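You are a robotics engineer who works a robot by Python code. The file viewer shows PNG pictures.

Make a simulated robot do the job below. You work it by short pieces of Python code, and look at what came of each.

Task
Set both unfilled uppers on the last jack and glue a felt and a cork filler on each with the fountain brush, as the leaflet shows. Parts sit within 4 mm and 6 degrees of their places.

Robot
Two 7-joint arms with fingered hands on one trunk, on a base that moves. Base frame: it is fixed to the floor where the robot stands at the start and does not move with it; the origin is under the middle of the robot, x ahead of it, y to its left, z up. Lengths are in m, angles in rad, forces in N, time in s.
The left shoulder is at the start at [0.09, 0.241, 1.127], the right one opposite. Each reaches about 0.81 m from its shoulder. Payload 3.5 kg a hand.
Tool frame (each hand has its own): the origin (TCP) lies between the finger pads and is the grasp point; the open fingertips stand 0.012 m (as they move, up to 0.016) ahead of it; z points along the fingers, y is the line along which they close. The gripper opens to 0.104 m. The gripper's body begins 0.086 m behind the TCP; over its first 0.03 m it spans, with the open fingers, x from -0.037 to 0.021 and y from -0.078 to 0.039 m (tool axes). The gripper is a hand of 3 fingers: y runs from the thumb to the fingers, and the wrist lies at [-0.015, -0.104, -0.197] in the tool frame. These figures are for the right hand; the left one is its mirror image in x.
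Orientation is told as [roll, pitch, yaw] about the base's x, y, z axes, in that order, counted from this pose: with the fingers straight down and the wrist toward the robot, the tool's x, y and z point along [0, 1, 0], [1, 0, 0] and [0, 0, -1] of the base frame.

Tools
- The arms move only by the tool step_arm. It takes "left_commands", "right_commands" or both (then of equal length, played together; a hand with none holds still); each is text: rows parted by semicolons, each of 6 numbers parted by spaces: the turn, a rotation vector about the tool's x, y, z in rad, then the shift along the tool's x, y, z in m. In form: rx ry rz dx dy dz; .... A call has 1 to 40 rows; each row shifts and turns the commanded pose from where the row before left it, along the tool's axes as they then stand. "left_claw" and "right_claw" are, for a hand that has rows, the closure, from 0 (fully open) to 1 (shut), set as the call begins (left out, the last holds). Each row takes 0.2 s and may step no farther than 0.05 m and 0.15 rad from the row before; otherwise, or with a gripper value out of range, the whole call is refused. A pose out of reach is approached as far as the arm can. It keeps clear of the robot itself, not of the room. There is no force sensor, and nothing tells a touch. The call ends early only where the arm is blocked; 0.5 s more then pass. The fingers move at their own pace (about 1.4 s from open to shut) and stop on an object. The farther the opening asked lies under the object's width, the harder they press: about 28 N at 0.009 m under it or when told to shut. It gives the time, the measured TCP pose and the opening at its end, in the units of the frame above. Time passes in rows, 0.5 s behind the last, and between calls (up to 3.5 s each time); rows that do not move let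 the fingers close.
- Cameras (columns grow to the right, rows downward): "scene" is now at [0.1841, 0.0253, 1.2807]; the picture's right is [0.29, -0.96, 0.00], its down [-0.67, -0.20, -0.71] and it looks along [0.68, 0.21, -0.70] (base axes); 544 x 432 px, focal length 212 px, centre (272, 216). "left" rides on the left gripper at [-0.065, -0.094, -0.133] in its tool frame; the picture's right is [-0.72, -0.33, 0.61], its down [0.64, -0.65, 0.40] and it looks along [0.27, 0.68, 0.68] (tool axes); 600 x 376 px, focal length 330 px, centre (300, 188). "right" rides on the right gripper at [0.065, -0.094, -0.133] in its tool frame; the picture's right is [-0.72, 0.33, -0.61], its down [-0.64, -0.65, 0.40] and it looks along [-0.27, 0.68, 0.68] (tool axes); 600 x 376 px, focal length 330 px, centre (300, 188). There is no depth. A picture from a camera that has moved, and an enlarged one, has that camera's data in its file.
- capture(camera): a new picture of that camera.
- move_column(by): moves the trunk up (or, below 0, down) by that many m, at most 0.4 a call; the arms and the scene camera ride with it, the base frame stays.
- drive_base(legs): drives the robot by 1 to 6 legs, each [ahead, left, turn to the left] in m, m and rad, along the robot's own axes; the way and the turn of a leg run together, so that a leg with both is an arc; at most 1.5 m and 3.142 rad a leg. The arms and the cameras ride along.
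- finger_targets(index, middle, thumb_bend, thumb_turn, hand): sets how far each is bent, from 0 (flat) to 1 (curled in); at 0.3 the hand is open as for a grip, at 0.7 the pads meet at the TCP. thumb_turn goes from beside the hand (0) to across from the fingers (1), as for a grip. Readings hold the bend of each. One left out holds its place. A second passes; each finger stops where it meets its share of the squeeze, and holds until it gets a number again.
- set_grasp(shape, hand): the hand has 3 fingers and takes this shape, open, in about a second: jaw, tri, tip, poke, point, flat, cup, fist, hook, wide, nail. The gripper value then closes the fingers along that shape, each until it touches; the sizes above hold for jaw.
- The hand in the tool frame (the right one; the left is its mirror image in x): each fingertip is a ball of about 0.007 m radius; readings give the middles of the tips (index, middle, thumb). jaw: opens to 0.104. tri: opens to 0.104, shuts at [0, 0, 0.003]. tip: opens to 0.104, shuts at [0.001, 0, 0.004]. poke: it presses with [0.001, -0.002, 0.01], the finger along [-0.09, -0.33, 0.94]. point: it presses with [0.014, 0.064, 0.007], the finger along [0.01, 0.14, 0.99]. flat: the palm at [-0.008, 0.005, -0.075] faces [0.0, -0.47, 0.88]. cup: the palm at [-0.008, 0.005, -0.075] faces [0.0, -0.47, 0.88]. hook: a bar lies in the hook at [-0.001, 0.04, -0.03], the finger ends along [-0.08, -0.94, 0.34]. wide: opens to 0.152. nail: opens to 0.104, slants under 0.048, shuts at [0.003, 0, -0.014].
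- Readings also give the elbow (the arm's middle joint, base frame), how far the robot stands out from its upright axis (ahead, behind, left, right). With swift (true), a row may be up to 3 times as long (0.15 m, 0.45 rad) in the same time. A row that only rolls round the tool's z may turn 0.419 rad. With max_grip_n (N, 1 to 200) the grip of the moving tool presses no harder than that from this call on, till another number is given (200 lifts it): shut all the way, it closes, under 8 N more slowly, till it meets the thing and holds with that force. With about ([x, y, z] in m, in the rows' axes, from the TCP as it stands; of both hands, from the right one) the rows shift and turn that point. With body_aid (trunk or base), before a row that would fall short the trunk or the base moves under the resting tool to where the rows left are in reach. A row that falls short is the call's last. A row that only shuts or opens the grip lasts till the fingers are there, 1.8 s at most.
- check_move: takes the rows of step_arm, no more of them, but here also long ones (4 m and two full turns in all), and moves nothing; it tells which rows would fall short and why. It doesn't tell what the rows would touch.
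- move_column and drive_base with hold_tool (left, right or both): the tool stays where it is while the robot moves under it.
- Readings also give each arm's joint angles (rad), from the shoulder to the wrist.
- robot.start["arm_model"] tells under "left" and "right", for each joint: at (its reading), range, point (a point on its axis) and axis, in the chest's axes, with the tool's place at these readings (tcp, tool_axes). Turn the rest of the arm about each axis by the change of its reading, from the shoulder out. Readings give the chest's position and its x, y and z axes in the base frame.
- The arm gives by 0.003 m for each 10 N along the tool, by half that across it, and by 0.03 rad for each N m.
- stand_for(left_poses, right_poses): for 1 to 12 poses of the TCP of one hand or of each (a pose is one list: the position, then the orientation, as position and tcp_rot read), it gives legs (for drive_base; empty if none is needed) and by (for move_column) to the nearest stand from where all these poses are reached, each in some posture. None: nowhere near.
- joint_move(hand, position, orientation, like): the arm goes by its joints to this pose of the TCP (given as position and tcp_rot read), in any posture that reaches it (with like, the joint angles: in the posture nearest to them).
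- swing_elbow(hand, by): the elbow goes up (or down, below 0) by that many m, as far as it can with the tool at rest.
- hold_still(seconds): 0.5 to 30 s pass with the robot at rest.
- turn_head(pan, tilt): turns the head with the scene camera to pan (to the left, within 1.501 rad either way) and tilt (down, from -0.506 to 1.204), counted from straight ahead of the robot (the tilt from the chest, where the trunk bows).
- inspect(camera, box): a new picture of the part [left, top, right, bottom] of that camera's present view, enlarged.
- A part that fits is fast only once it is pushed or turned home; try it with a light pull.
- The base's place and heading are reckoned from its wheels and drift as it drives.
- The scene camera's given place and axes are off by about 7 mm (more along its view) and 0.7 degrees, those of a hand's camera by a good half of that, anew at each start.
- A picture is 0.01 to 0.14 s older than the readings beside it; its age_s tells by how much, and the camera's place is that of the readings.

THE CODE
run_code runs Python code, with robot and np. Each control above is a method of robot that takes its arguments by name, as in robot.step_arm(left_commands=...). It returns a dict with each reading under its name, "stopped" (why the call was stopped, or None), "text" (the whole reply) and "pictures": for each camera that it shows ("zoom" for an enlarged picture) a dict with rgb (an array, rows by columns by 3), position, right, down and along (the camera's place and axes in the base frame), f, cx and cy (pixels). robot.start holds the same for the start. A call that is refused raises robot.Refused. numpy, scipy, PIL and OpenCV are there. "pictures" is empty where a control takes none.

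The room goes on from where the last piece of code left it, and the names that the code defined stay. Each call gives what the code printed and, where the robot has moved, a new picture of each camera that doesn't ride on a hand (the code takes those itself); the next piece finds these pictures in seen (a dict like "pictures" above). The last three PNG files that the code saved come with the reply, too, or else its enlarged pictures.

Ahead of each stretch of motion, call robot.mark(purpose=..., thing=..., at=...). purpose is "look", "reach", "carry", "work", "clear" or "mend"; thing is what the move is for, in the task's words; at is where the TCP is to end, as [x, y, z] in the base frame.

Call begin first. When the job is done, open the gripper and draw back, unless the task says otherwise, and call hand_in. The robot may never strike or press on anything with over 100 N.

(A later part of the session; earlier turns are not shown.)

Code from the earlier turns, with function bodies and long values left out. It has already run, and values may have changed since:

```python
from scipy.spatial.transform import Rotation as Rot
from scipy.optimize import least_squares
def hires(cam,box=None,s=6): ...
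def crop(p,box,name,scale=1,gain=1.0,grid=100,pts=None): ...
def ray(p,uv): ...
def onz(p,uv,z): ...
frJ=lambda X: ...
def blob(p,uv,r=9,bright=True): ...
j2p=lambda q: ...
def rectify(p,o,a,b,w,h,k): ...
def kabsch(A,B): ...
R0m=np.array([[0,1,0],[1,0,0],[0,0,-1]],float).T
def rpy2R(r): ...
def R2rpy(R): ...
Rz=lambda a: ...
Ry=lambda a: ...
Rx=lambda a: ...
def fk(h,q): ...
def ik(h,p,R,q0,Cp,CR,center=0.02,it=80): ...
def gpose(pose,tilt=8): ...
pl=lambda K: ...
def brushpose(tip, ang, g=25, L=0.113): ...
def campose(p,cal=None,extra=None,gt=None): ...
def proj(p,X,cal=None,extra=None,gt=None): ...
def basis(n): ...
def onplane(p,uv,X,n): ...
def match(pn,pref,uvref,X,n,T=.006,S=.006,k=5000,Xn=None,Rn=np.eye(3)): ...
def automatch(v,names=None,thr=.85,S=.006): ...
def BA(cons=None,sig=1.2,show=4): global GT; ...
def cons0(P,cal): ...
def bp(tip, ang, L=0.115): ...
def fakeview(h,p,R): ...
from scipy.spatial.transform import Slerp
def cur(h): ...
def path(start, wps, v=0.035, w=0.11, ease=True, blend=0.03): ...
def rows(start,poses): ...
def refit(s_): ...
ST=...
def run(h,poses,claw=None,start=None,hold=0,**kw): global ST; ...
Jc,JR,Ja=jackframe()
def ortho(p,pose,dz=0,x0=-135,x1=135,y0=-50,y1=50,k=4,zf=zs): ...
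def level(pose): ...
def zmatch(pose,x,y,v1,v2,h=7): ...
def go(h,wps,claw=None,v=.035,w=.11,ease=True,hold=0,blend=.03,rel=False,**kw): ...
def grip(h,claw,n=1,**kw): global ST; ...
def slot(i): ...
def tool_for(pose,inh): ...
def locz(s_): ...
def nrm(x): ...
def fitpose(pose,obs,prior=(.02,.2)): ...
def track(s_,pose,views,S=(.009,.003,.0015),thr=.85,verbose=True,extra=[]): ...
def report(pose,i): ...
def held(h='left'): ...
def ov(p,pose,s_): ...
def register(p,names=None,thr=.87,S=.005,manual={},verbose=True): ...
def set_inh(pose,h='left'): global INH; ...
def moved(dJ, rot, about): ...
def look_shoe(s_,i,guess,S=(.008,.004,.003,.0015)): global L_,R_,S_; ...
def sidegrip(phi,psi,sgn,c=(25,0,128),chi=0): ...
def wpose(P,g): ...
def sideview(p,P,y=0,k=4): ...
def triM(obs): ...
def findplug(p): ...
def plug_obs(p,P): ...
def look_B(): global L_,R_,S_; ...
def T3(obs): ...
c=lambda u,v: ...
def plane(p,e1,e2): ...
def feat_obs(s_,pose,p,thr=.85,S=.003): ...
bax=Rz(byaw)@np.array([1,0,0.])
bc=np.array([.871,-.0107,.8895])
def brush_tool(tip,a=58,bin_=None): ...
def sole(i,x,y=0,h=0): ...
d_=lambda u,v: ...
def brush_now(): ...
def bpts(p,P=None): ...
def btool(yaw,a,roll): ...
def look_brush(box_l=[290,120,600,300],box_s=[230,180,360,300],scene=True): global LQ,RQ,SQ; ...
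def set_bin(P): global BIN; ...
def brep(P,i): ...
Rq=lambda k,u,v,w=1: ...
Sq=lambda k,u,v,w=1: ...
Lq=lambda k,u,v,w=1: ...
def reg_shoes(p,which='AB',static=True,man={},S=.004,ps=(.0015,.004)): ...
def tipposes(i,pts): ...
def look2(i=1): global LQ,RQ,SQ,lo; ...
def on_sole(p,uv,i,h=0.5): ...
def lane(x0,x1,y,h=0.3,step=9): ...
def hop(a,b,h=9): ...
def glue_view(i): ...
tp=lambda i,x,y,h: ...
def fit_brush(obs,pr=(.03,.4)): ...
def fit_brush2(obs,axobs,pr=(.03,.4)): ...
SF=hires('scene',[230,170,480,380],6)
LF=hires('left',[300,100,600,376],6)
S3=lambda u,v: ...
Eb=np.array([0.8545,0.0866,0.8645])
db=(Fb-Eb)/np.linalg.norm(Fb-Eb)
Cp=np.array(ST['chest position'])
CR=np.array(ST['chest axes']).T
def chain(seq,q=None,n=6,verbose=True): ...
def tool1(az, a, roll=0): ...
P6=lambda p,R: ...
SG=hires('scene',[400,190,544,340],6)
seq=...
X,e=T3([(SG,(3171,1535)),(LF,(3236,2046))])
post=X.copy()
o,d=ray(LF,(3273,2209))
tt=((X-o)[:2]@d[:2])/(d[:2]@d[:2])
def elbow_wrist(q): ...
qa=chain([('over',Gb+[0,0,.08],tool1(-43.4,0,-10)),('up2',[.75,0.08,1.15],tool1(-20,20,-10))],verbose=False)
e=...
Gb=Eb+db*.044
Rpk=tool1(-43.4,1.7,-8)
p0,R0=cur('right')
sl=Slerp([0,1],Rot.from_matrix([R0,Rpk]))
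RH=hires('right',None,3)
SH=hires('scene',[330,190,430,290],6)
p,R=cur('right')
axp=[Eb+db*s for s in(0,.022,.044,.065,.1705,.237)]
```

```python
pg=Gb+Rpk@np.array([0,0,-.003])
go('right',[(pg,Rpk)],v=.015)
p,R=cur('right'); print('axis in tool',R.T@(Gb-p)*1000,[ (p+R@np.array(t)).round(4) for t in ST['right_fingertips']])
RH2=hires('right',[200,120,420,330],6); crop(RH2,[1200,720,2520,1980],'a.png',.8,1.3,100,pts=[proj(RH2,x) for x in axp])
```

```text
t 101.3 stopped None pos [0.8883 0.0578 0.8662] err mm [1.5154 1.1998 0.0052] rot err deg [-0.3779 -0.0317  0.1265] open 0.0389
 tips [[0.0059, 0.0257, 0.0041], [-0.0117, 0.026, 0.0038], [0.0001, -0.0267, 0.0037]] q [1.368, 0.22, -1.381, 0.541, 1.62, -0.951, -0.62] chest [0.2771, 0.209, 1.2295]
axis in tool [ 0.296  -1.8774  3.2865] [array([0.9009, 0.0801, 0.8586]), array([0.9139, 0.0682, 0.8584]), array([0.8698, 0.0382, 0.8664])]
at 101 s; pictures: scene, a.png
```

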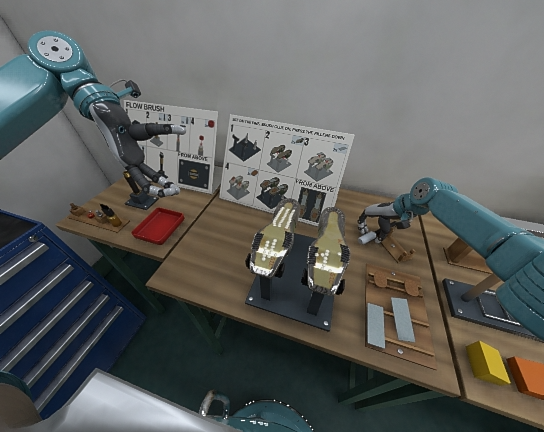

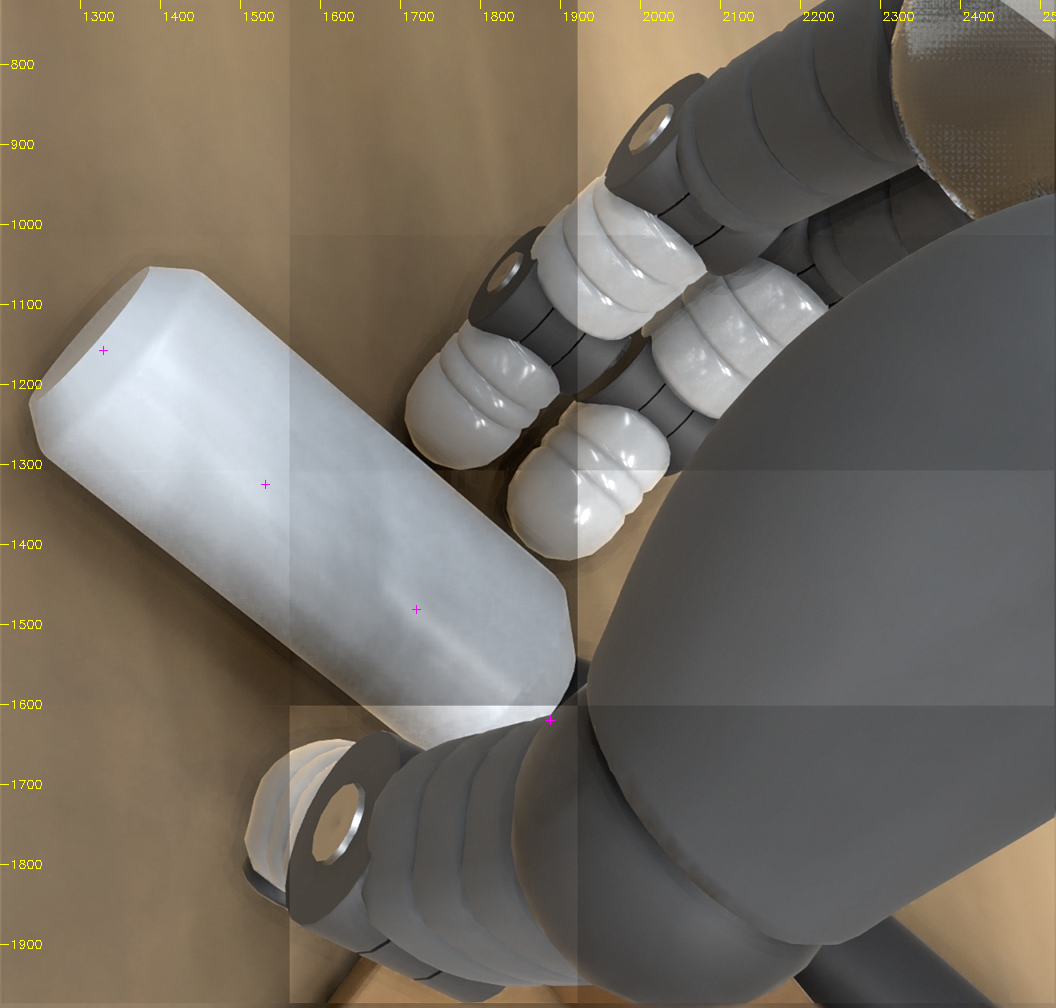

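```python
grip('right',.83)
RG0=hires('right',[200,120,420,330],6)
crop(RG0,[1200,720,2520,1980],'a.png',.8,1.3,100)
```

```text
t 102.5 None pos [0.8884, 0.0576, 0.8661] [0.024, 0.144, 0.819] open 0.023 tips [[0.0055, 0.0175, 0.0028], [-0.0112, 0.0168, 0.003], [0.0003, -0.0167, 0.0018]] [0.63, 0.63, 0.62, 1.0]
at 102 s; pictures: scene, a.png
```

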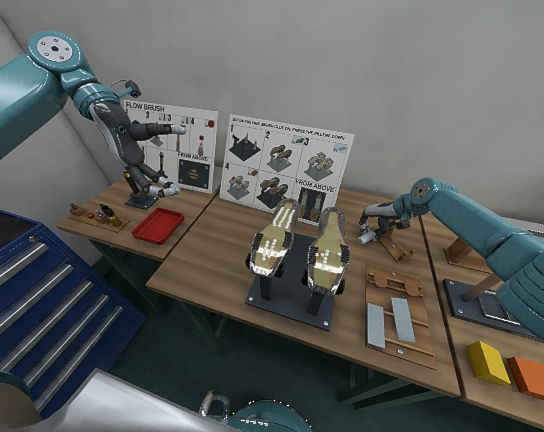

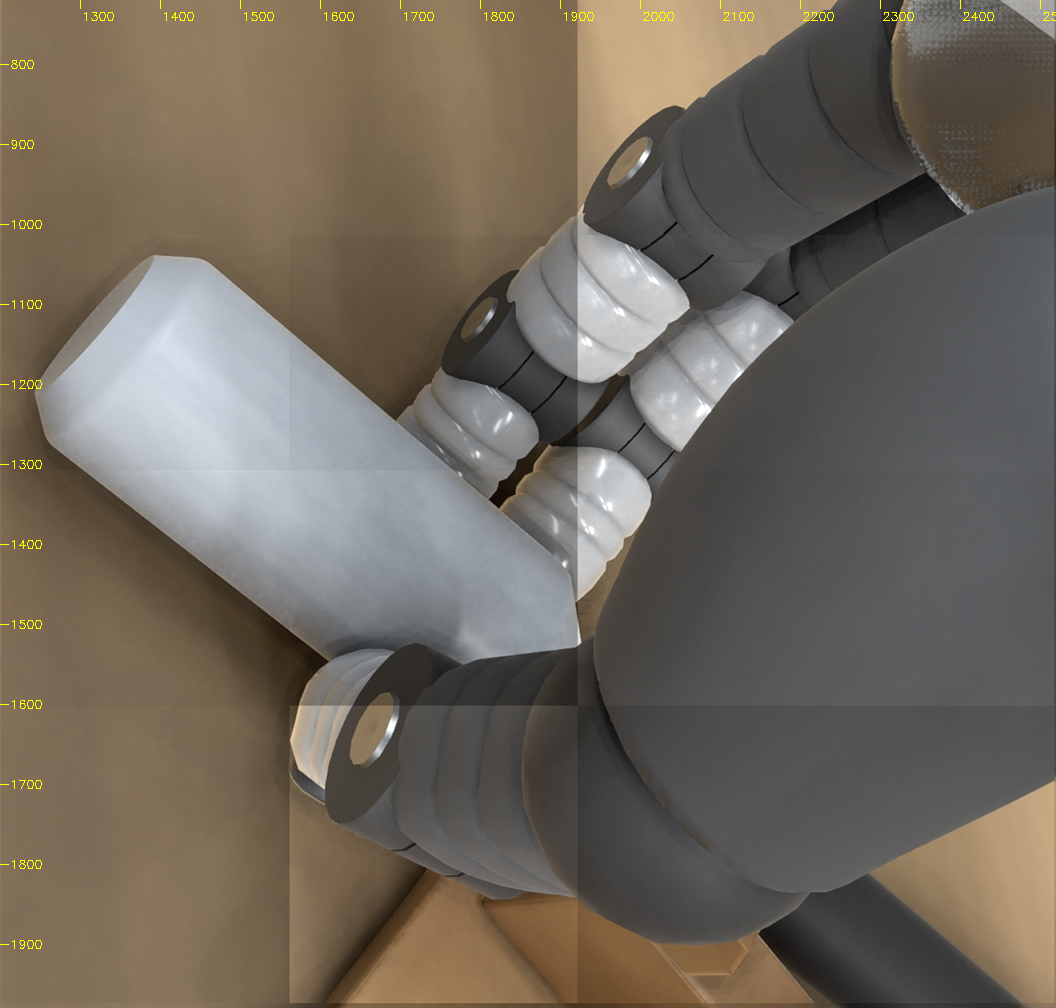

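```python
pg,Rg=cur('right')
robot.mark(purpose='mend',thing='fallen fountain brush',at=[.875,.066,.945])
go('right',[(pg+[.002,.002,.03],tool1(-43.4,3,-8)),([.875,.066,.945],tool1(-40,12,-8))],v=.022)
RG1=hires('right',[200,120,420,330],6)
crop(RG1,[1200,720,2520,1980],'a.png',.8,1.3,100)
SH=hires('scene',[330,170,440,290],6); SH['extra']=SF['extra']
p,R=cur('right'); axt=[p+R@np.array([.044-s,0,.003]) for s in(0,.065,.1705,.237)]
crop(SH,[2000,1000,2640,1600],'b.png',1.8,1.3,50,pts=[proj(SH,x) for x in axt])
```

```text
t 104.0 stopped None pos [0.8746 0.0663 0.9452] err mm [-0.4  0.3  0.2] rot err deg [0.4104 0.0063 0.0868] open 0.0206
 tips [[0.0059, 0.0167, 0.0039], [-0.0117, 0.0162, 0.0042], [-0.0003, -0.017, 0.002]] q [1.482, 0.19, -1.257, 0.419, 1.735, -1.237, -0.714] chest [0.2772, 0.209, 1.2295]
at 104 s; pictures: scene, a.png, b.png
```

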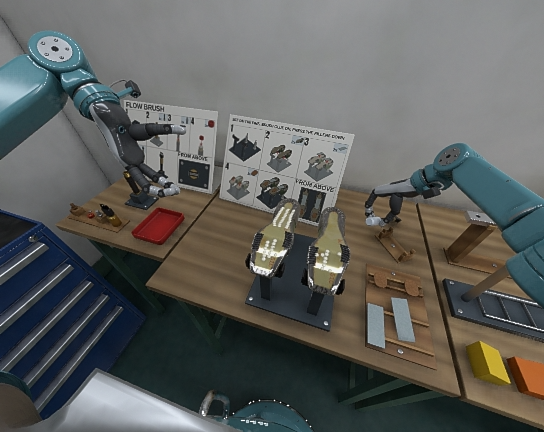

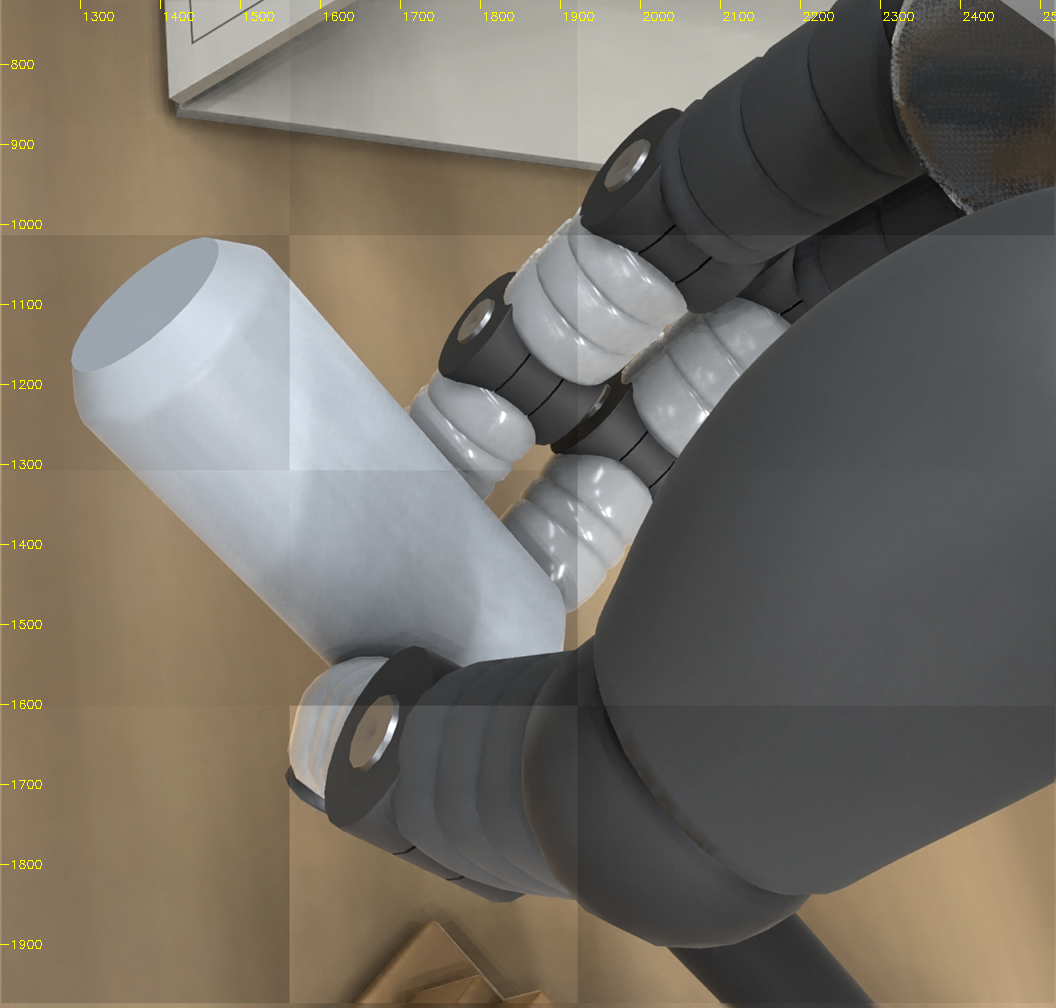

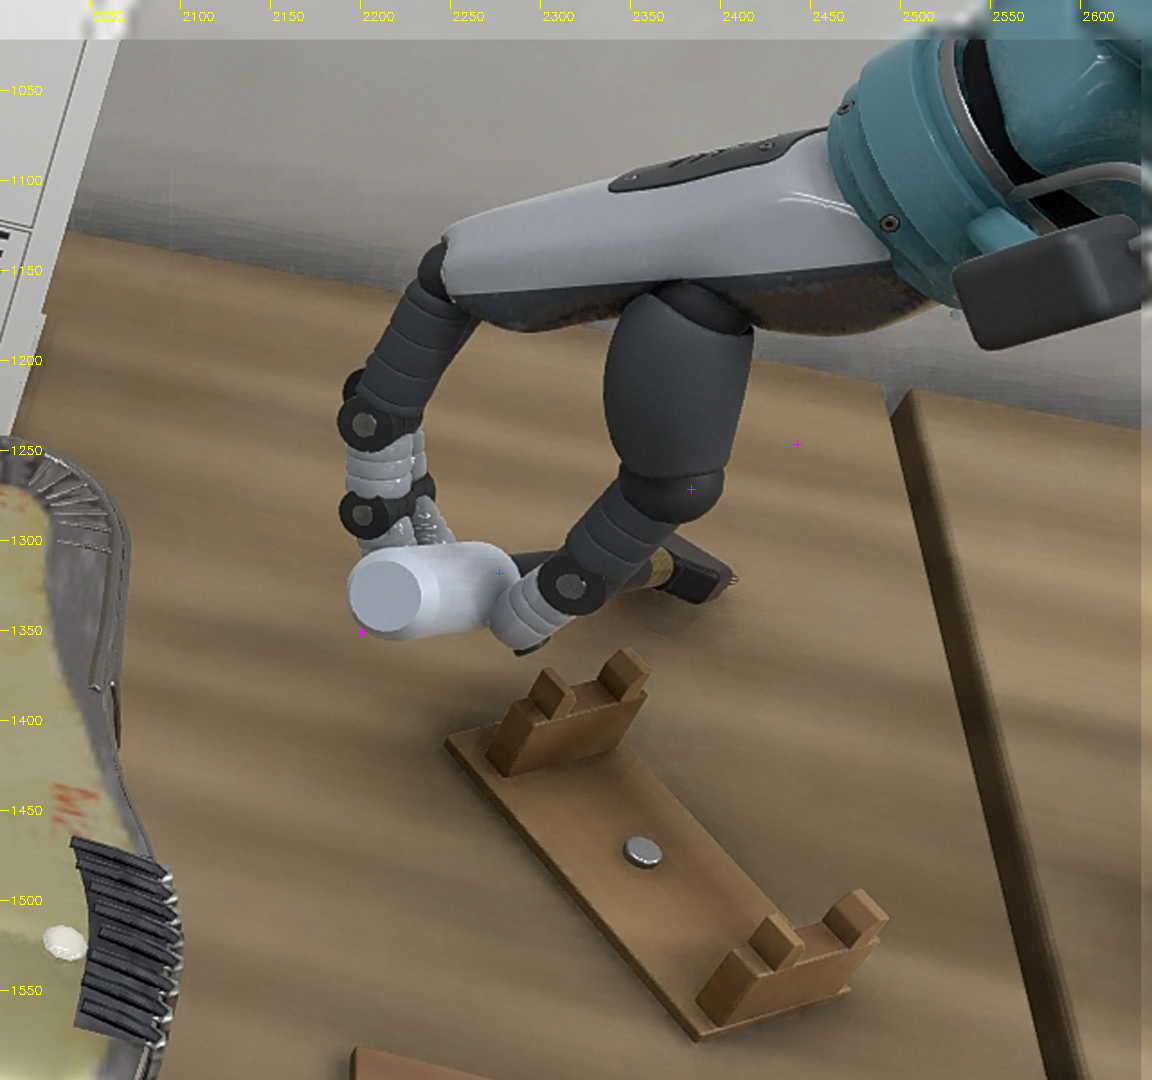

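```python
def fit_axis(ptobs,axobs,x0=None):
    # brush axis in the tool frame; s is counted from the bottle's end
    p,R=cur('right')
    def mk(x): return x[:3],Rz(np.degrees(x[3]))@Ry(np.degrees(x[4]))@np.array([-1.,0,0])
    W=lambda x,s:p+R@(mk(x)[0]+mk(x)[1]*s)
    def pj(v,X,x): return proj(v,X if v['cam']=='right' else X+x[5:8])
    def res(x):
        r=[x[5:8]/.001,[(x[0]-.044)/.01]]
        for v,s,uv,w in ptobs: X=W(x,s); r.append(w*(pj(v,X,x)-np.array(uv))*np.linalg.norm(X-v['position'])/v['f']/.0005)
        for v,s,uv,w in axobs:
            a=pj(v,W(x,s-.01),x); b=pj(v,W(x,s+.01),x); d=(b-a)/np.linalg.norm(b-a); e=np.array(uv)-a
            r.append([w*(d[0]*e[1]-d[1]*e[0])*np.linalg.norm(W(x,s)-v['position'])/v['f']/.0005])
        return np.concatenate(r)
    s=least_squares(res,np.array([.044,0,0,0,0,0,0,0.]),loss='soft_l1',x_scale=.001); E,d=mk(s.x)
    print('res',s.fun[4:].round(1),'end',E*1000,'dir',d,'yaw,pitch',np.degrees(s.x[3:5]),'at x=0',(E-d*E[0]/d[0])*1000,'tip world',W(s.x,.237),'off',s.x[5:]*1000)
    return E,d
Ra=lambda u,v:(1200+u/.8,720+v/.8); Sb=lambda u,v:(2000+u/1.8,1000+v/1.8)
E1,d1=fit_axis([(RG1,0,Ra(145,305),1),(SH,0,Sb(385,593),1),(SH,.188,Sb(668,570),.5),(SH,.237,Sb(736,581),.3)],[(RG1,.15,Ra(799,1005),1),(RG1,.01,Ra(176,338),1)])
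print(ST['right_fingertips'],ST['right_bend'])
crop(SH,[2300,1260,2460,1380],'a.png',6,1.6,20)
```

```text
res [ 0.5 -0.5  0.2  0.6  0.3 -0.7 -2.  -4.1 -5.2  0.5] end [ 45.0804  -2.2012 -10.5576] dir [-0.972   0.0111  0.2347] yaw,pitch [-0.6571 13.5754] at x=0 [ 0.     -1.6842  0.3287] tip world [ 1.0027 -0.0479  0.8621] off [-0.1315 -0.0216 -0.0795]
[[0.0059, 0.0167, 0.0039], [-0.0117, 0.0162, 0.0042], [-0.0003, -0.017, 0.002]] [0.63, 0.62, 0.62, 1.0]
at 104 s; pictures: a.png
```

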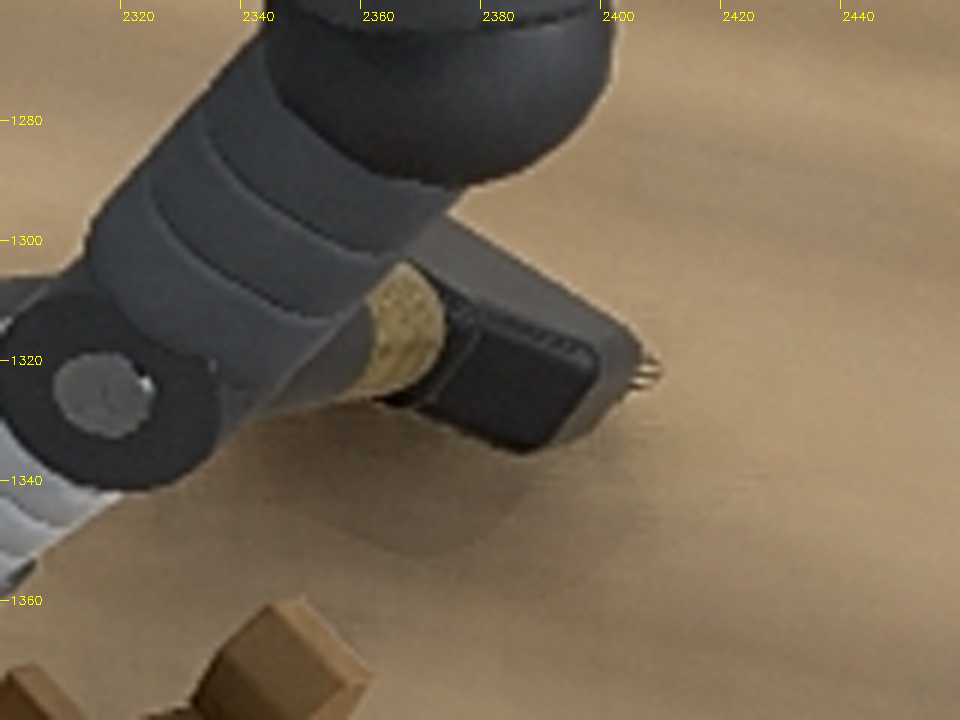

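```python
q0=np.array(ST['right_joint angles']); Cp=np.array(ST['chest position']); CR=np.array(ST['chest axes']).T
chain([('W1',[.858,.068,.99],tool1(-38,16,-8)),('W2',[.80,.068,1.06],tool1(-25,24,-8)),('W3',[.66,.085,1.19],tool1(0,33,-8))])
grip('right',.92)
go('right',[([.858,.068,.99],tool1(-38,16,-8))],v=.02)
RG2=hires('right',[200,120,420,330],6)
crop(RG2,[1200,720,2520,1980],'a.png',.8,1.3,100)
SH=hires('scene',[330,170,440,290],6); SH['extra']=SF['extra']
p,R=cur('right'); axt=[p+R@(E1+d1*s) for s in(0,.065,.1705,.237)]
crop(SH,[2000,1000,2640,1600],'b.png',1.8,1.3,50,pts=[proj(SH,x) for x in axt]); print(axt[-1])
```

```text
W1 [0.858 0.068 0.99 ] [ 1.47  0.24 -1.02  0.57  1.56 -1.4  -0.61] err 0.0 worst 0.0 margin 0.53 0.42
W2 [0.8   0.068 1.06 ] [ 1.57  0.35 -1.16  0.74  1.86 -1.62 -0.61] err 0.0 worst 0.0 margin 0.39 0.39
W3 [0.66  0.085 1.19 ] [ 1.78  0.48 -1.28  1.22  2.32 -1.85 -0.42] err 0.0 worst 0.0 margin 0.16 0.16
t 104.8 None pos [0.8745, 0.0663, 0.9447] [0.214, 0.133, 0.904] open 0.0189 tips [[0.004, 0.0167, 0.0031], [-0.0114, 0.0171, 0.0029], [0.0005, -0.0153, 0.0022]] [0.63, 0.63, 0.63, 1.0]
t 106.1 stopped None pos [0.8565 0.0667 0.9895] err mm [-1.5 -1.3 -0.5] rot err deg [-0.3129 -0.2537 -0.3648] open 0.0182
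 tips [[0.0048, 0.0168, 0.0045], [-0.0112, 0.0171, 0.0047], [0.0005, -0.0153, 0.0022]] q [1.52, 0.276, -1.227, 0.588, 1.745, -1.344, -0.6] chest [0.2772, 0.209, 1.2295]
[ 0.9833 -0.0413  0.8966]
at 106 s; pictures: scene, a.png, b.png
```

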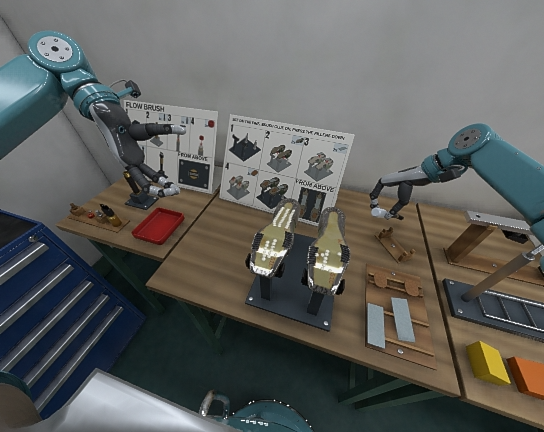

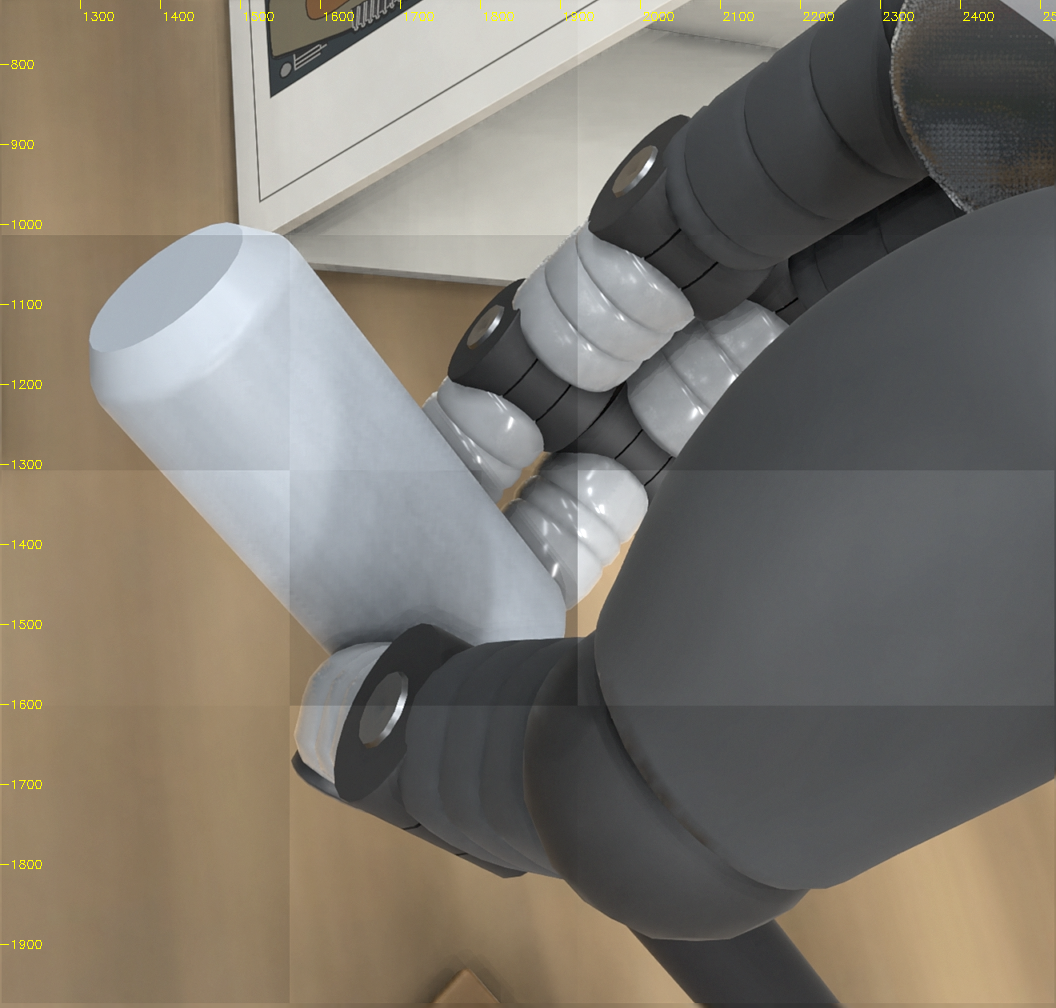

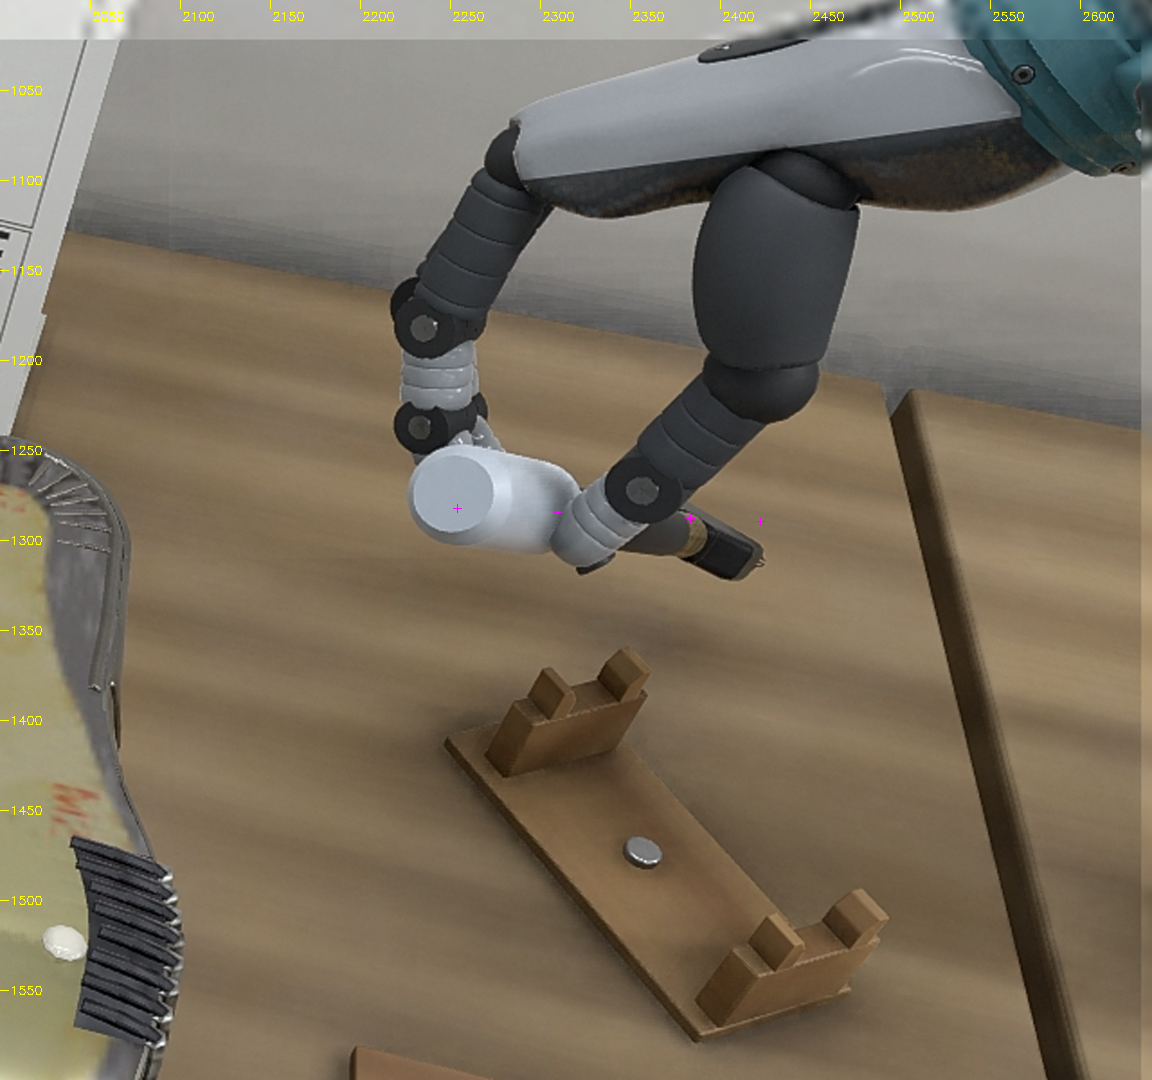

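```python
E2,d2=fit_axis([(RG2,0,Ra(166,287),1),(SH,0,Sb(453,494),1),(SH,.188,Sb(697,543),.3)],[(RG2,.15,Ra(769,1005),1),(RG2,.01,Ra(193,321),1)])
print(ST['text'][:1500])
```

```text
res [ 0.  -0.   0.   0.1 -0.3 -2.4 -0.5  0.3] end [ 44.7495   0.512  -13.3285] dir [-0.9622  0.0076  0.2722] yaw,pitch [-0.4551 15.794 ] at x=0 [ 0.      0.8674 -0.6703] tip world [ 0.9811 -0.0383  0.8911] off [-0.2949 -0.2383 -0.2089]
time: 106.1
left_position: [0.6618, 0.4985, 1.1794]
left_tcp_rot: [1.239, 1.036, 2.915]
left_opening: 0.0942
left_shape: jaw
left_bend: [0.33, 0.33, 0.35, 0.98]
left_fingertips: [[-0.0059, 0.0553, 0.0041], [0.0106, 0.0543, 0.0038], [0.0006, -0.0558, 0.0026]]
left_joint angles: [1.461, 1.201, -0.991, 1.518, 2.374, -1.85, 2.508]
left_elbow: [0.4287, 0.72, 1.2138]
right_position: [0.8565, 0.0667, 0.9895]
right_tcp_rot: [0.275, 0.136, 0.939]
right_opening: 0.0182
right_shape: jaw
right_bend: [0.63, 0.63, 0.63, 1.0]
right_fingertips: [[0.0048, 0.0168, 0.0045], [-0.0112, 0.0171, 0.0047], [0.0005, -0.0153, 0.0022]]
right_joint angles: [1.52, 0.276, -1.227, 0.588, 1.745, -1.344, -0.6]
right_elbow: [0.5892, -0.0877, 1.1879]
right joints allow a turn about the tool's z of: [1.92, 0.0]
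trunk travel left (down, up): [-0.323, 0.431]
robot x, y, heading: [0.2358, 0.2073, -0.002]
stands out: [0.688, 0.24, 0.578, 0.365]
chest position: [0.2772, 0.209, 1.2295]
chest axes: [[0.9939, -0.0011, -0.1103], [0.0011, 1.0, 0.0], [0.1103, -0.0002, 0.9939]]
head pan, tilt: [0.293, 0.782]
at 106 s; pictures: none, as the robot has not moved
```

```python
def toolb(az,dip,lean,phi): return Rz(az)@Ry(dip)@Rx(lean)@Ry(-phi)@Rz(90)@R0m
fork=bc+.045*bax
def pose_fork(h,dip,phi,lean=-27,L=.120,piv=np.array([0,0,-.001]),az=33.3,off=np.zeros(3)):
    R=toolb(az,dip,lean,phi); d=Rz(az)@Ry(dip)@np.array([1.,0,0]); return fork+off+[0,0,h]-d*L-R@piv,R
hov=pose_fork(.030,17,18)
p0,R0=cur('right'); sl=Slerp([0,1],Rot.from_matrix([R0,hov[1]]))
wps=[([.825,.02,.99],sl(.5).as_matrix()),hov]
poses=path(cur('right'),wps,.035,.13)
dd=np.array([-np.cos(np.radians(18)),0,np.sin(np.radians(18))])
q=np.array(ST['right_joint angles'])
for p,R in poses:
    A=np.array([p+R@dd*s for s in np.linspace(0,.195,40)]); loc=(A-fork)@Rz(33.3); near=(np.abs(loc[:,0])<.02)&(np.abs(loc[:,1])<.035)
    q,e,m=ik('right',p,R,q,Cp,CR); cam=p+R@[.068,-.102,-.141]
    print(p.round(3),'tip',A[-1].round(3),'over fork',A[near,2].min().round(3) if near.any() else None,'cam-post',np.linalg.norm((cam-post)[:2]).round(3),cam[2].round(3),round(e,4),round(m,2))
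for ph,dp in((18,17),(9,8.5),(0,0),(-3,0)):
    p,R=pose_fork(0,dp,ph); q,e,m=ik('right',p,R,q,Cp,CR); cam=p+R@[.068,-.102,-.141]; print(p.round(3),'cam-post',np.linalg.norm((cam-post)[:2]).round(3),cam[2].round(3),round(e,4),round(m,2),[x.round(3) for x in elbow_wrist(q)])
```

```text
[0.854 0.063 0.99 ] tip [ 0.983 -0.039  0.885] over fork 0.92 cam-post 0.182 1.156 0.0 0.57
[0.849 0.055 0.99 ] tip [ 0.992 -0.033  0.891] over fork 0.924 cam-post 0.17 1.156 0.0 0.55
[0.843 0.047 0.99 ] tip [ 0.998 -0.026  0.897] over fork 0.933 cam-post 0.159 1.156 0.0 0.52
[0.838 0.039 0.99 ] tip [ 1.003 -0.017  0.903] over fork 0.938 cam-post 0.148 1.156 0.0 0.49
[0.833 0.031 0.99 ] tip [ 1.006 -0.007  0.908] over fork 0.942 cam-post 0.137 1.156 0.0 0.46
[0.828 0.023 0.989] tip [1.006 0.003 0.913] over fork 0.944 cam-post 0.127 1.156 0.0 0.44
[0.824 0.013 0.986] tip [1.005 0.013 0.914] over fork 0.944 cam-post 0.116 1.154 0.0 0.43
[0.822 0.002 0.98 ] tip [1.004 0.021 0.913] over fork 0.94 cam-post 0.105 1.149 0.0 0.42
[ 0.82  -0.01   0.974] tip [1.   0.03 0.91] over fork 0.935 cam-post 0.094 1.143 0.0 0.41
[ 0.818 -0.022  0.968] tip [0.993 0.037 0.907] over fork 0.929 cam-post 0.084 1.138 0.0 0.42
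[ 0.816 -0.033  0.962] tip [0.984 0.045 0.903] over fork 0.923 cam-post 0.075 1.133 0.0 0.42
[ 0.814 -0.045  0.956] tip [0.973 0.051 0.898] over fork 0.916 cam-post 0.068 1.128 0.0 0.43
[ 0.813 -0.049  0.954] tip [0.969 0.053 0.897] over fork 0.913 cam-post 0.065 1.126 0.0 0.43
[ 0.813 -0.049  0.924] cam-post 0.065 1.096 0.0 0.47 [array([ 0.573, -0.145,  1.177]), array([ 0.832, -0.044,  1.146])]
[ 0.81  -0.052  0.906] cam-post 0.06 1.079 0.0 0.51 [array([ 0.569, -0.15 ,  1.166]), array([ 0.826, -0.045,  1.129])]
[ 0.809 -0.052  0.889] cam-post 0.058 1.061 0.0 0.55 [array([ 0.566, -0.149,  1.154]), array([ 0.823, -0.047,  1.112])]
[ 0.809 -0.052  0.889] cam-post 0.065 1.064 0.0 0.51 [array([ 0.572, -0.136,  1.156]), array([ 0.832, -0.042,  1.111])]
at 106 s; pictures: none, as the robot has not moved
```

```python
hov=pose_fork(.030,18,18,lean=-30)
p0,R0=cur('right'); sl=Slerp([0,1],Rot.from_matrix([R0,hov[1]]))
robot.mark(purpose='mend',thing='fountain brush back onto its stand for a new grip',at=pose_fork(0,0,0,-30)[0].tolist())
go('right',[([.825,.02,.99],sl(.5).as_matrix()),hov],v=.035,w=.13)
print(ST['right_elbow'])
RG3=hires('right',[200,120,480,376],6)
crop(RG3,[1200,720,2880,2256],'a.png',.7,1.3,100)
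SH=hires('scene',[330,170,544,300],6); SH['extra']=SF['extra']
p,R=cur('right'); axt=[p+R@(E2+d2*s) for s in(0,.065,.1705,.237)]
crop(SH,[2150,1150,2750,1650],'b.png',1.8,1.3,50,pts=[proj(SH,x) for x in axt]); print(axt[-1])
crop(SH,[2000,1020,3264,1800],'c.png',.9,1.3,100)
```

```text
t 109.5 stopped None pos [ 0.8136 -0.0494  0.958 ] err mm [ 0.0827 -0.372   2.2968] rot err deg [0.3963 0.4617 0.1649] open 0.018
 tips [[0.0048, 0.0168, 0.0045], [-0.0124, 0.0159, 0.0033], [0.0005, -0.0153, 0.0022]] q [1.541, 0.471, -1.461, 0.988, 1.59, -1.616, -1.796] chest [0.2763, 0.2088, 1.228]
[0.576, -0.1442, 1.1938]
[0.9622 0.0567 0.9042]
at 110 s; pictures: scene, a.png, b.png, c.png
```

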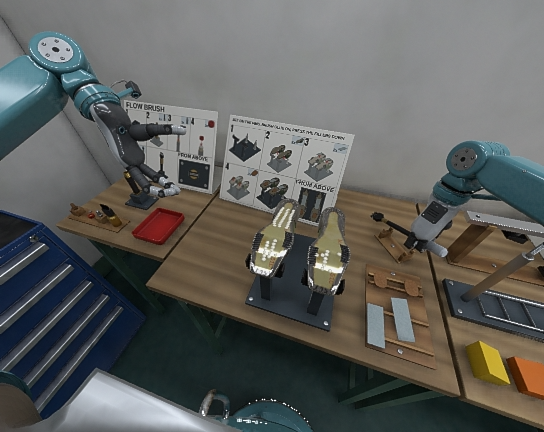

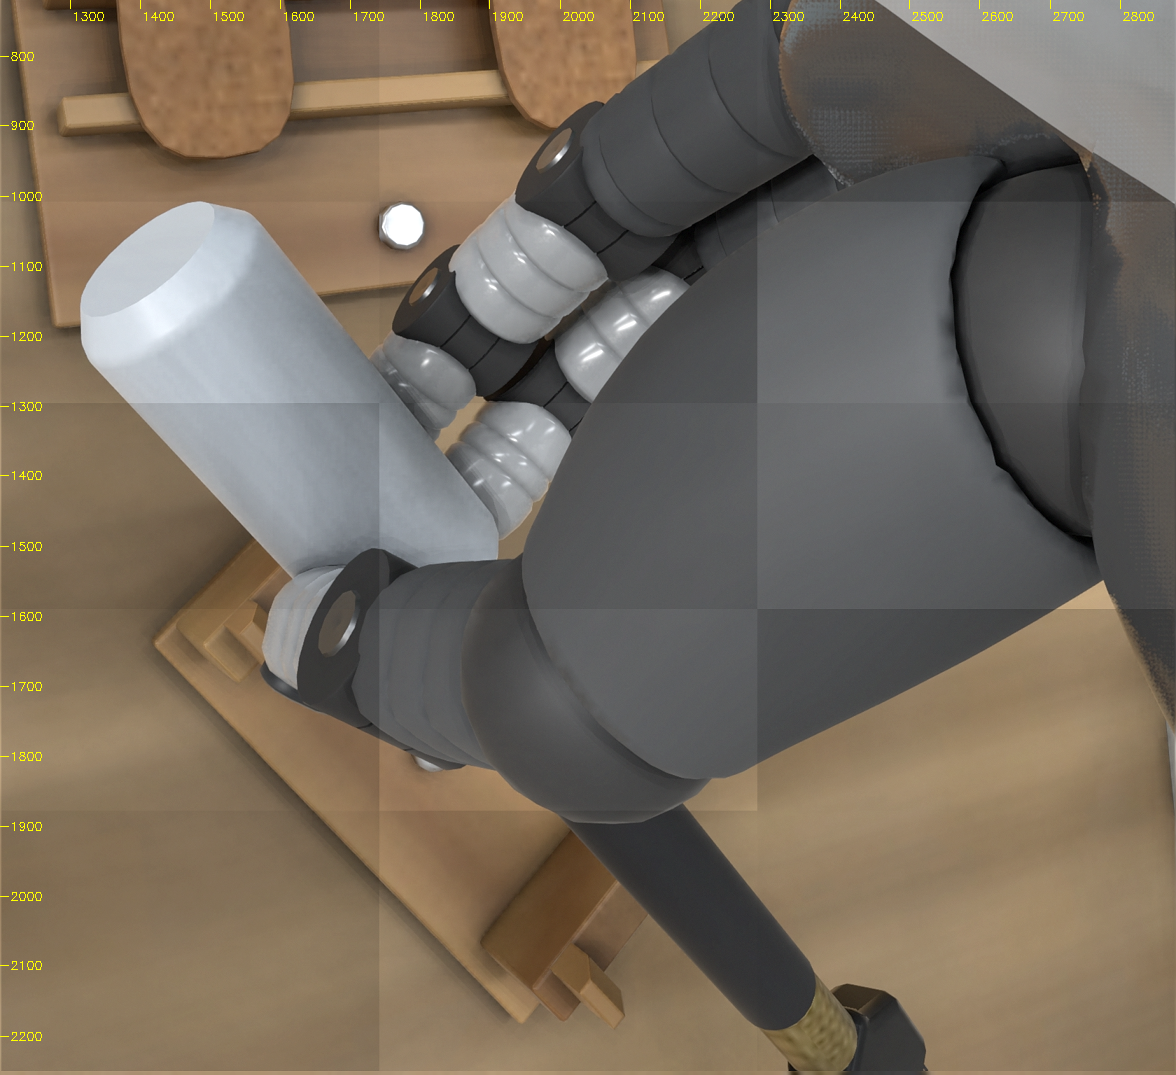

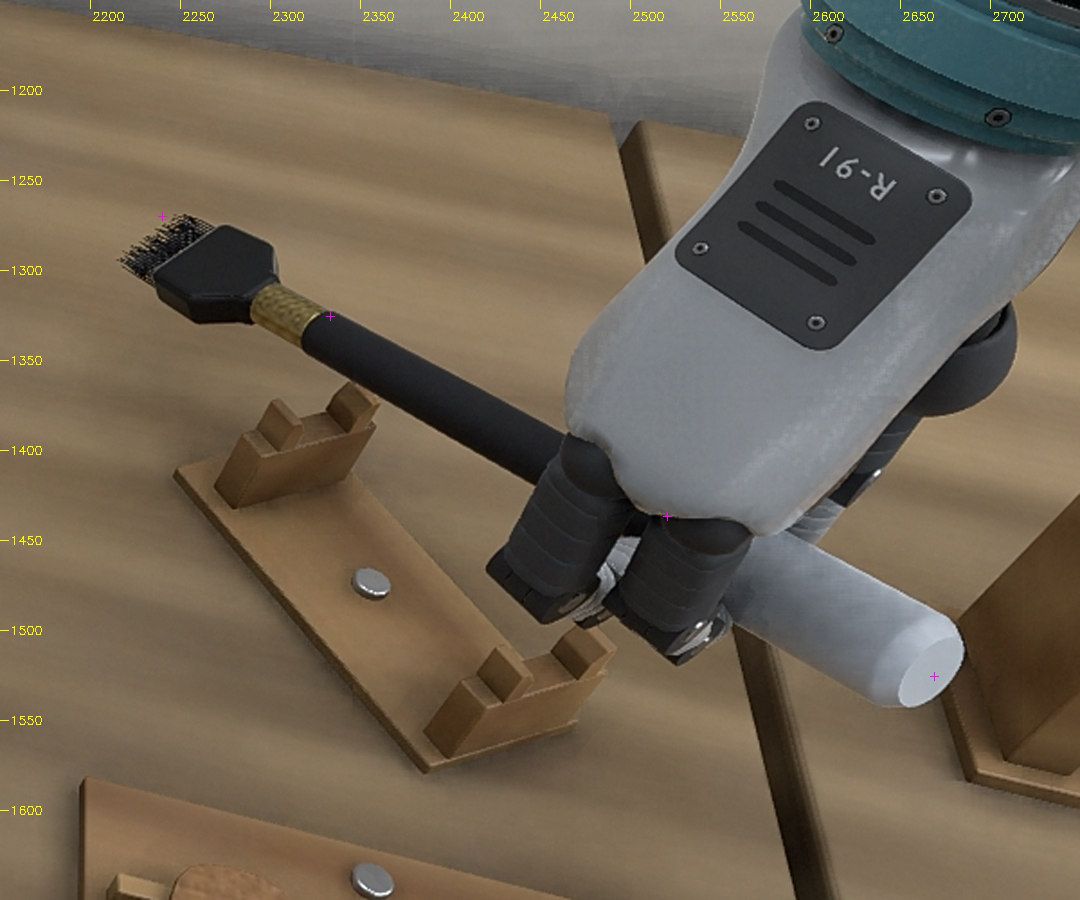

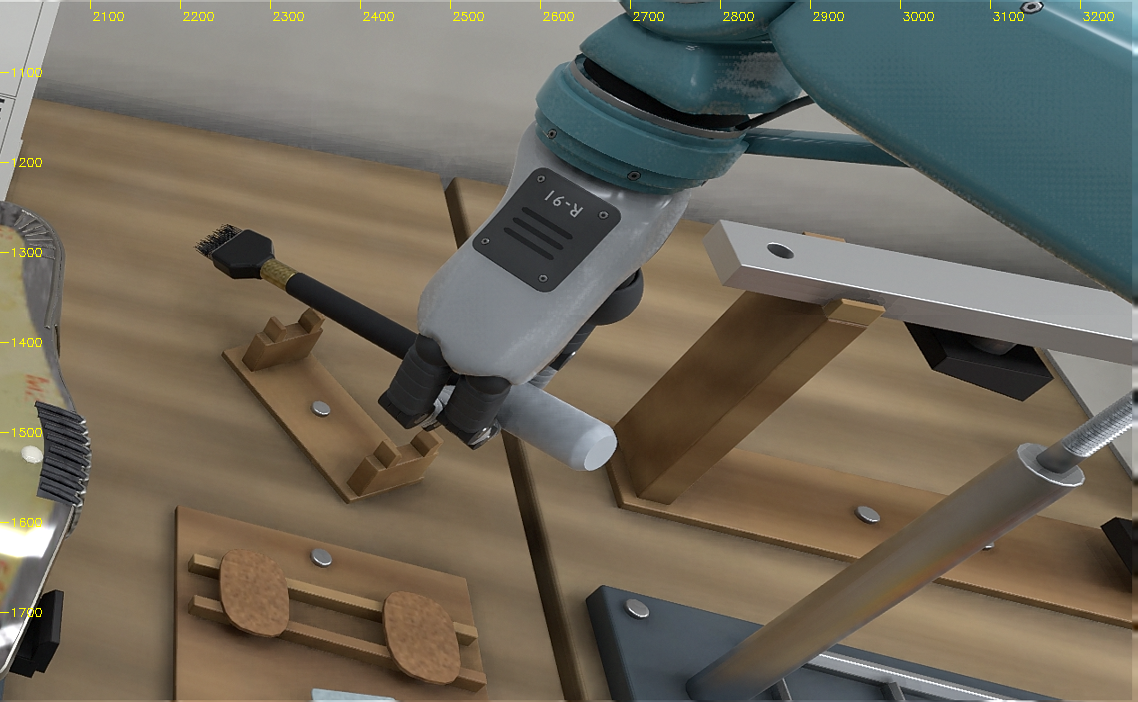

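```python
register(SH)
Ra=lambda u,v:(1200+u/.7,720+v/.7); Sb=lambda u,v:(2150+u/1.8,1150+v/1.8)
E3,d3=fit_axis([(RG3,0,Ra(148,259),1),(SH,0,Sb(931,671),1),(SH,.1705,Sb(314,328),.7),(RG3,.1705,Ra(788,998),.7),(SH,.237,Sb(150,238),.5)],[(RG3,.12,Ra(625,812),1),(RG3,.01,Ra(171,290),1),(SH,.1,Sb(545,456),1)])
p,R=cur('right')
for s in(0,.045,.079,.165,.237): print(s,((p+R@(E3+d3*s)-bc)@Rz(33.3)*1000).round(1))
for n,a,b in[('base corner BL',Sb(175,469),Ra(523,1021)),('base corner FL',Sb(425,767),Ra(155,640))]:
    print(n,((onz(SH,a,.855)-bc)@Rz(33.3)*1000).round(1),((onz(RG3,b,.855)-bc)@Rz(33.3)*1000).round(1))
# horn tops
for n,a in[('back L',(277,400)),('back R',(347,383)),('front L',(497,645)),('front R',(582,628)),('back L in',(301,428)),('front L in',(530,680))]:
    print(n,[((onz(SH,Sb(*a),z)-bc)@Rz(33.3)*1000).round(1) for z in(.89,.897)])
```

```text
scene 47 med 1.09 -> 0.87 extra [-0.1175 -0.0943  0.4718 -0.0189 -0.015   0.0919] ['bFL', 'bFR', 'tB', 'tF', 'bb', 'f1BL', 'f1BR', 'f1FR', 'f1FL', 'f2BL', 'f2BR', 'f2FR', 'f2FL', 'qBL', 'qBR', 'gTL', 'g1', 'g3', 'g4', 'c2', 'c1']
res [ 0.3  0.8  0.   0.2  1.4  0.2 -0.7 -0.6 -1.2 -1.7  0.2  0.3 -0.2] end [ 43.4474  -2.0458 -11.4453] dir [-0.9593  0.037   0.28  ] yaw,pitch [-2.2107 16.2572] at x=0 [ 0.     -0.3686  1.2338] tip world [0.961  0.0585 0.8989] off [-0.1674  0.8914 -1.1569]
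0 [-112.2   -4.1   81.3]
0.045 [-69.4  -1.7  67.7]
0.079 [-37.    0.1  57.3]
0.165 [44.8  4.6 31.2]
0.237 [113.3   8.4   9.4]
base corner BL [ 56.7  22.6 -34.5] [ 57.5 -26.2 -34.5]
base corner FL [-52.4  22.3 -34.5] [-53.  -27.3 -34.5]
back L [array([48.8,  7.9,  0.5]), array([44.2, 14.5,  7.5])]
back R [array([ 48.7, -16.1,   0.5]), array([44.1, -9.2,  7.5])]
front L [array([-41.3,   8.1,   0.5]), array([-44.6,  14.7,   7.5])]
front R [array([-43.1, -17.5,   0.5]), array([-46.4, -10.6,   7.5])]
back L in [array([37.7,  8.2,  0.5]), array([33.2, 14.8,  7.5])]
front L in [array([-52.9,   7.7,   0.5]), array([-56.1,  14.3,   7.5])]
at 110 s; pictures: none, as the robot has not moved
```

```python
lat=Rz(33.3)@np.array([0,1.,0]); offS=lat*-.0022
def pose_fork2(h,dip,phi,lean=-30):
    R=toolb(33.3,dip,lean,phi)@Rz(2.2); d=Rz(33.3)@Ry(dip)@np.array([1.,0,0]); return fork+offS+[0,0,h]-d*.120-R@np.array([0,-.0004,.0012]),R
seq=[(.026,17.2,16.3),(.016,16.8,16.3),(.007,16.3,16.3),(.002,14.5,14.5),(0,11,10.5),(0,7,6),(0,3.5,2),(0,1.5,-.5),(0,.6,-1.5)]
poses=[pose_fork2(*s) for s in seq]
for p,R in poses[-2:]: cam=p+R@[.068,-.102,-.141]; print(p.round(4),np.linalg.norm((cam-post)[:2]).round(3))
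run('right',poses,start=cur('right'))
print(ST['right_elbow'])
RG3=hires('right',[200,120,480,376],6)
crop(RG3,[1200,720,2880,2256],'a.png',.7,1.3,100)
SH=hires('scene',[330,170,544,300],6); register(SH)
crop(SH,[2150,1150,2750,1650],'b.png',1.8,1.3,50,pts=[proj(SH,bc+offS+bax*s) for s in(-.120,-.045,.045,.117)])
```

```text
[ 0.8091 -0.0529  0.8935] 0.066
[ 0.8091 -0.0529  0.8916] 0.066
t 111.8 stopped None pos [ 0.8101 -0.0525  0.8905] err mm [ 1.045   0.3909 -1.0948] rot err deg [-0.0388 -0.2014 -0.1808] open 0.0179
 tips [[0.0069, 0.0162, 0.0044], [-0.0111, 0.0164, 0.0029], [0.0006, -0.0158, 0.0022]] q [1.417, 0.483, -1.464, 0.998, 1.503, -1.447, -1.604] chest [0.2762, 0.2088, 1.228]
[0.5685, -0.1461, 1.1561]
scene 47 med 1.02 -> 0.88 extra [-0.027  -0.0253  0.4095  0.1127 -0.0203 -0.0222] ['bFL', 'bFR', 'tB', 'tF', 'bb', 'f1BL', 'f1BR', 'f1FR', 'f1FL', 'f2BL', 'f2BR', 'f2FR', 'f2FL', 'qBL', 'qBR', 'gTL', 'g1', 'g3', 'g4', 'c2', 'c1']
at 112 s; pictures: scene, a.png, b.png
```

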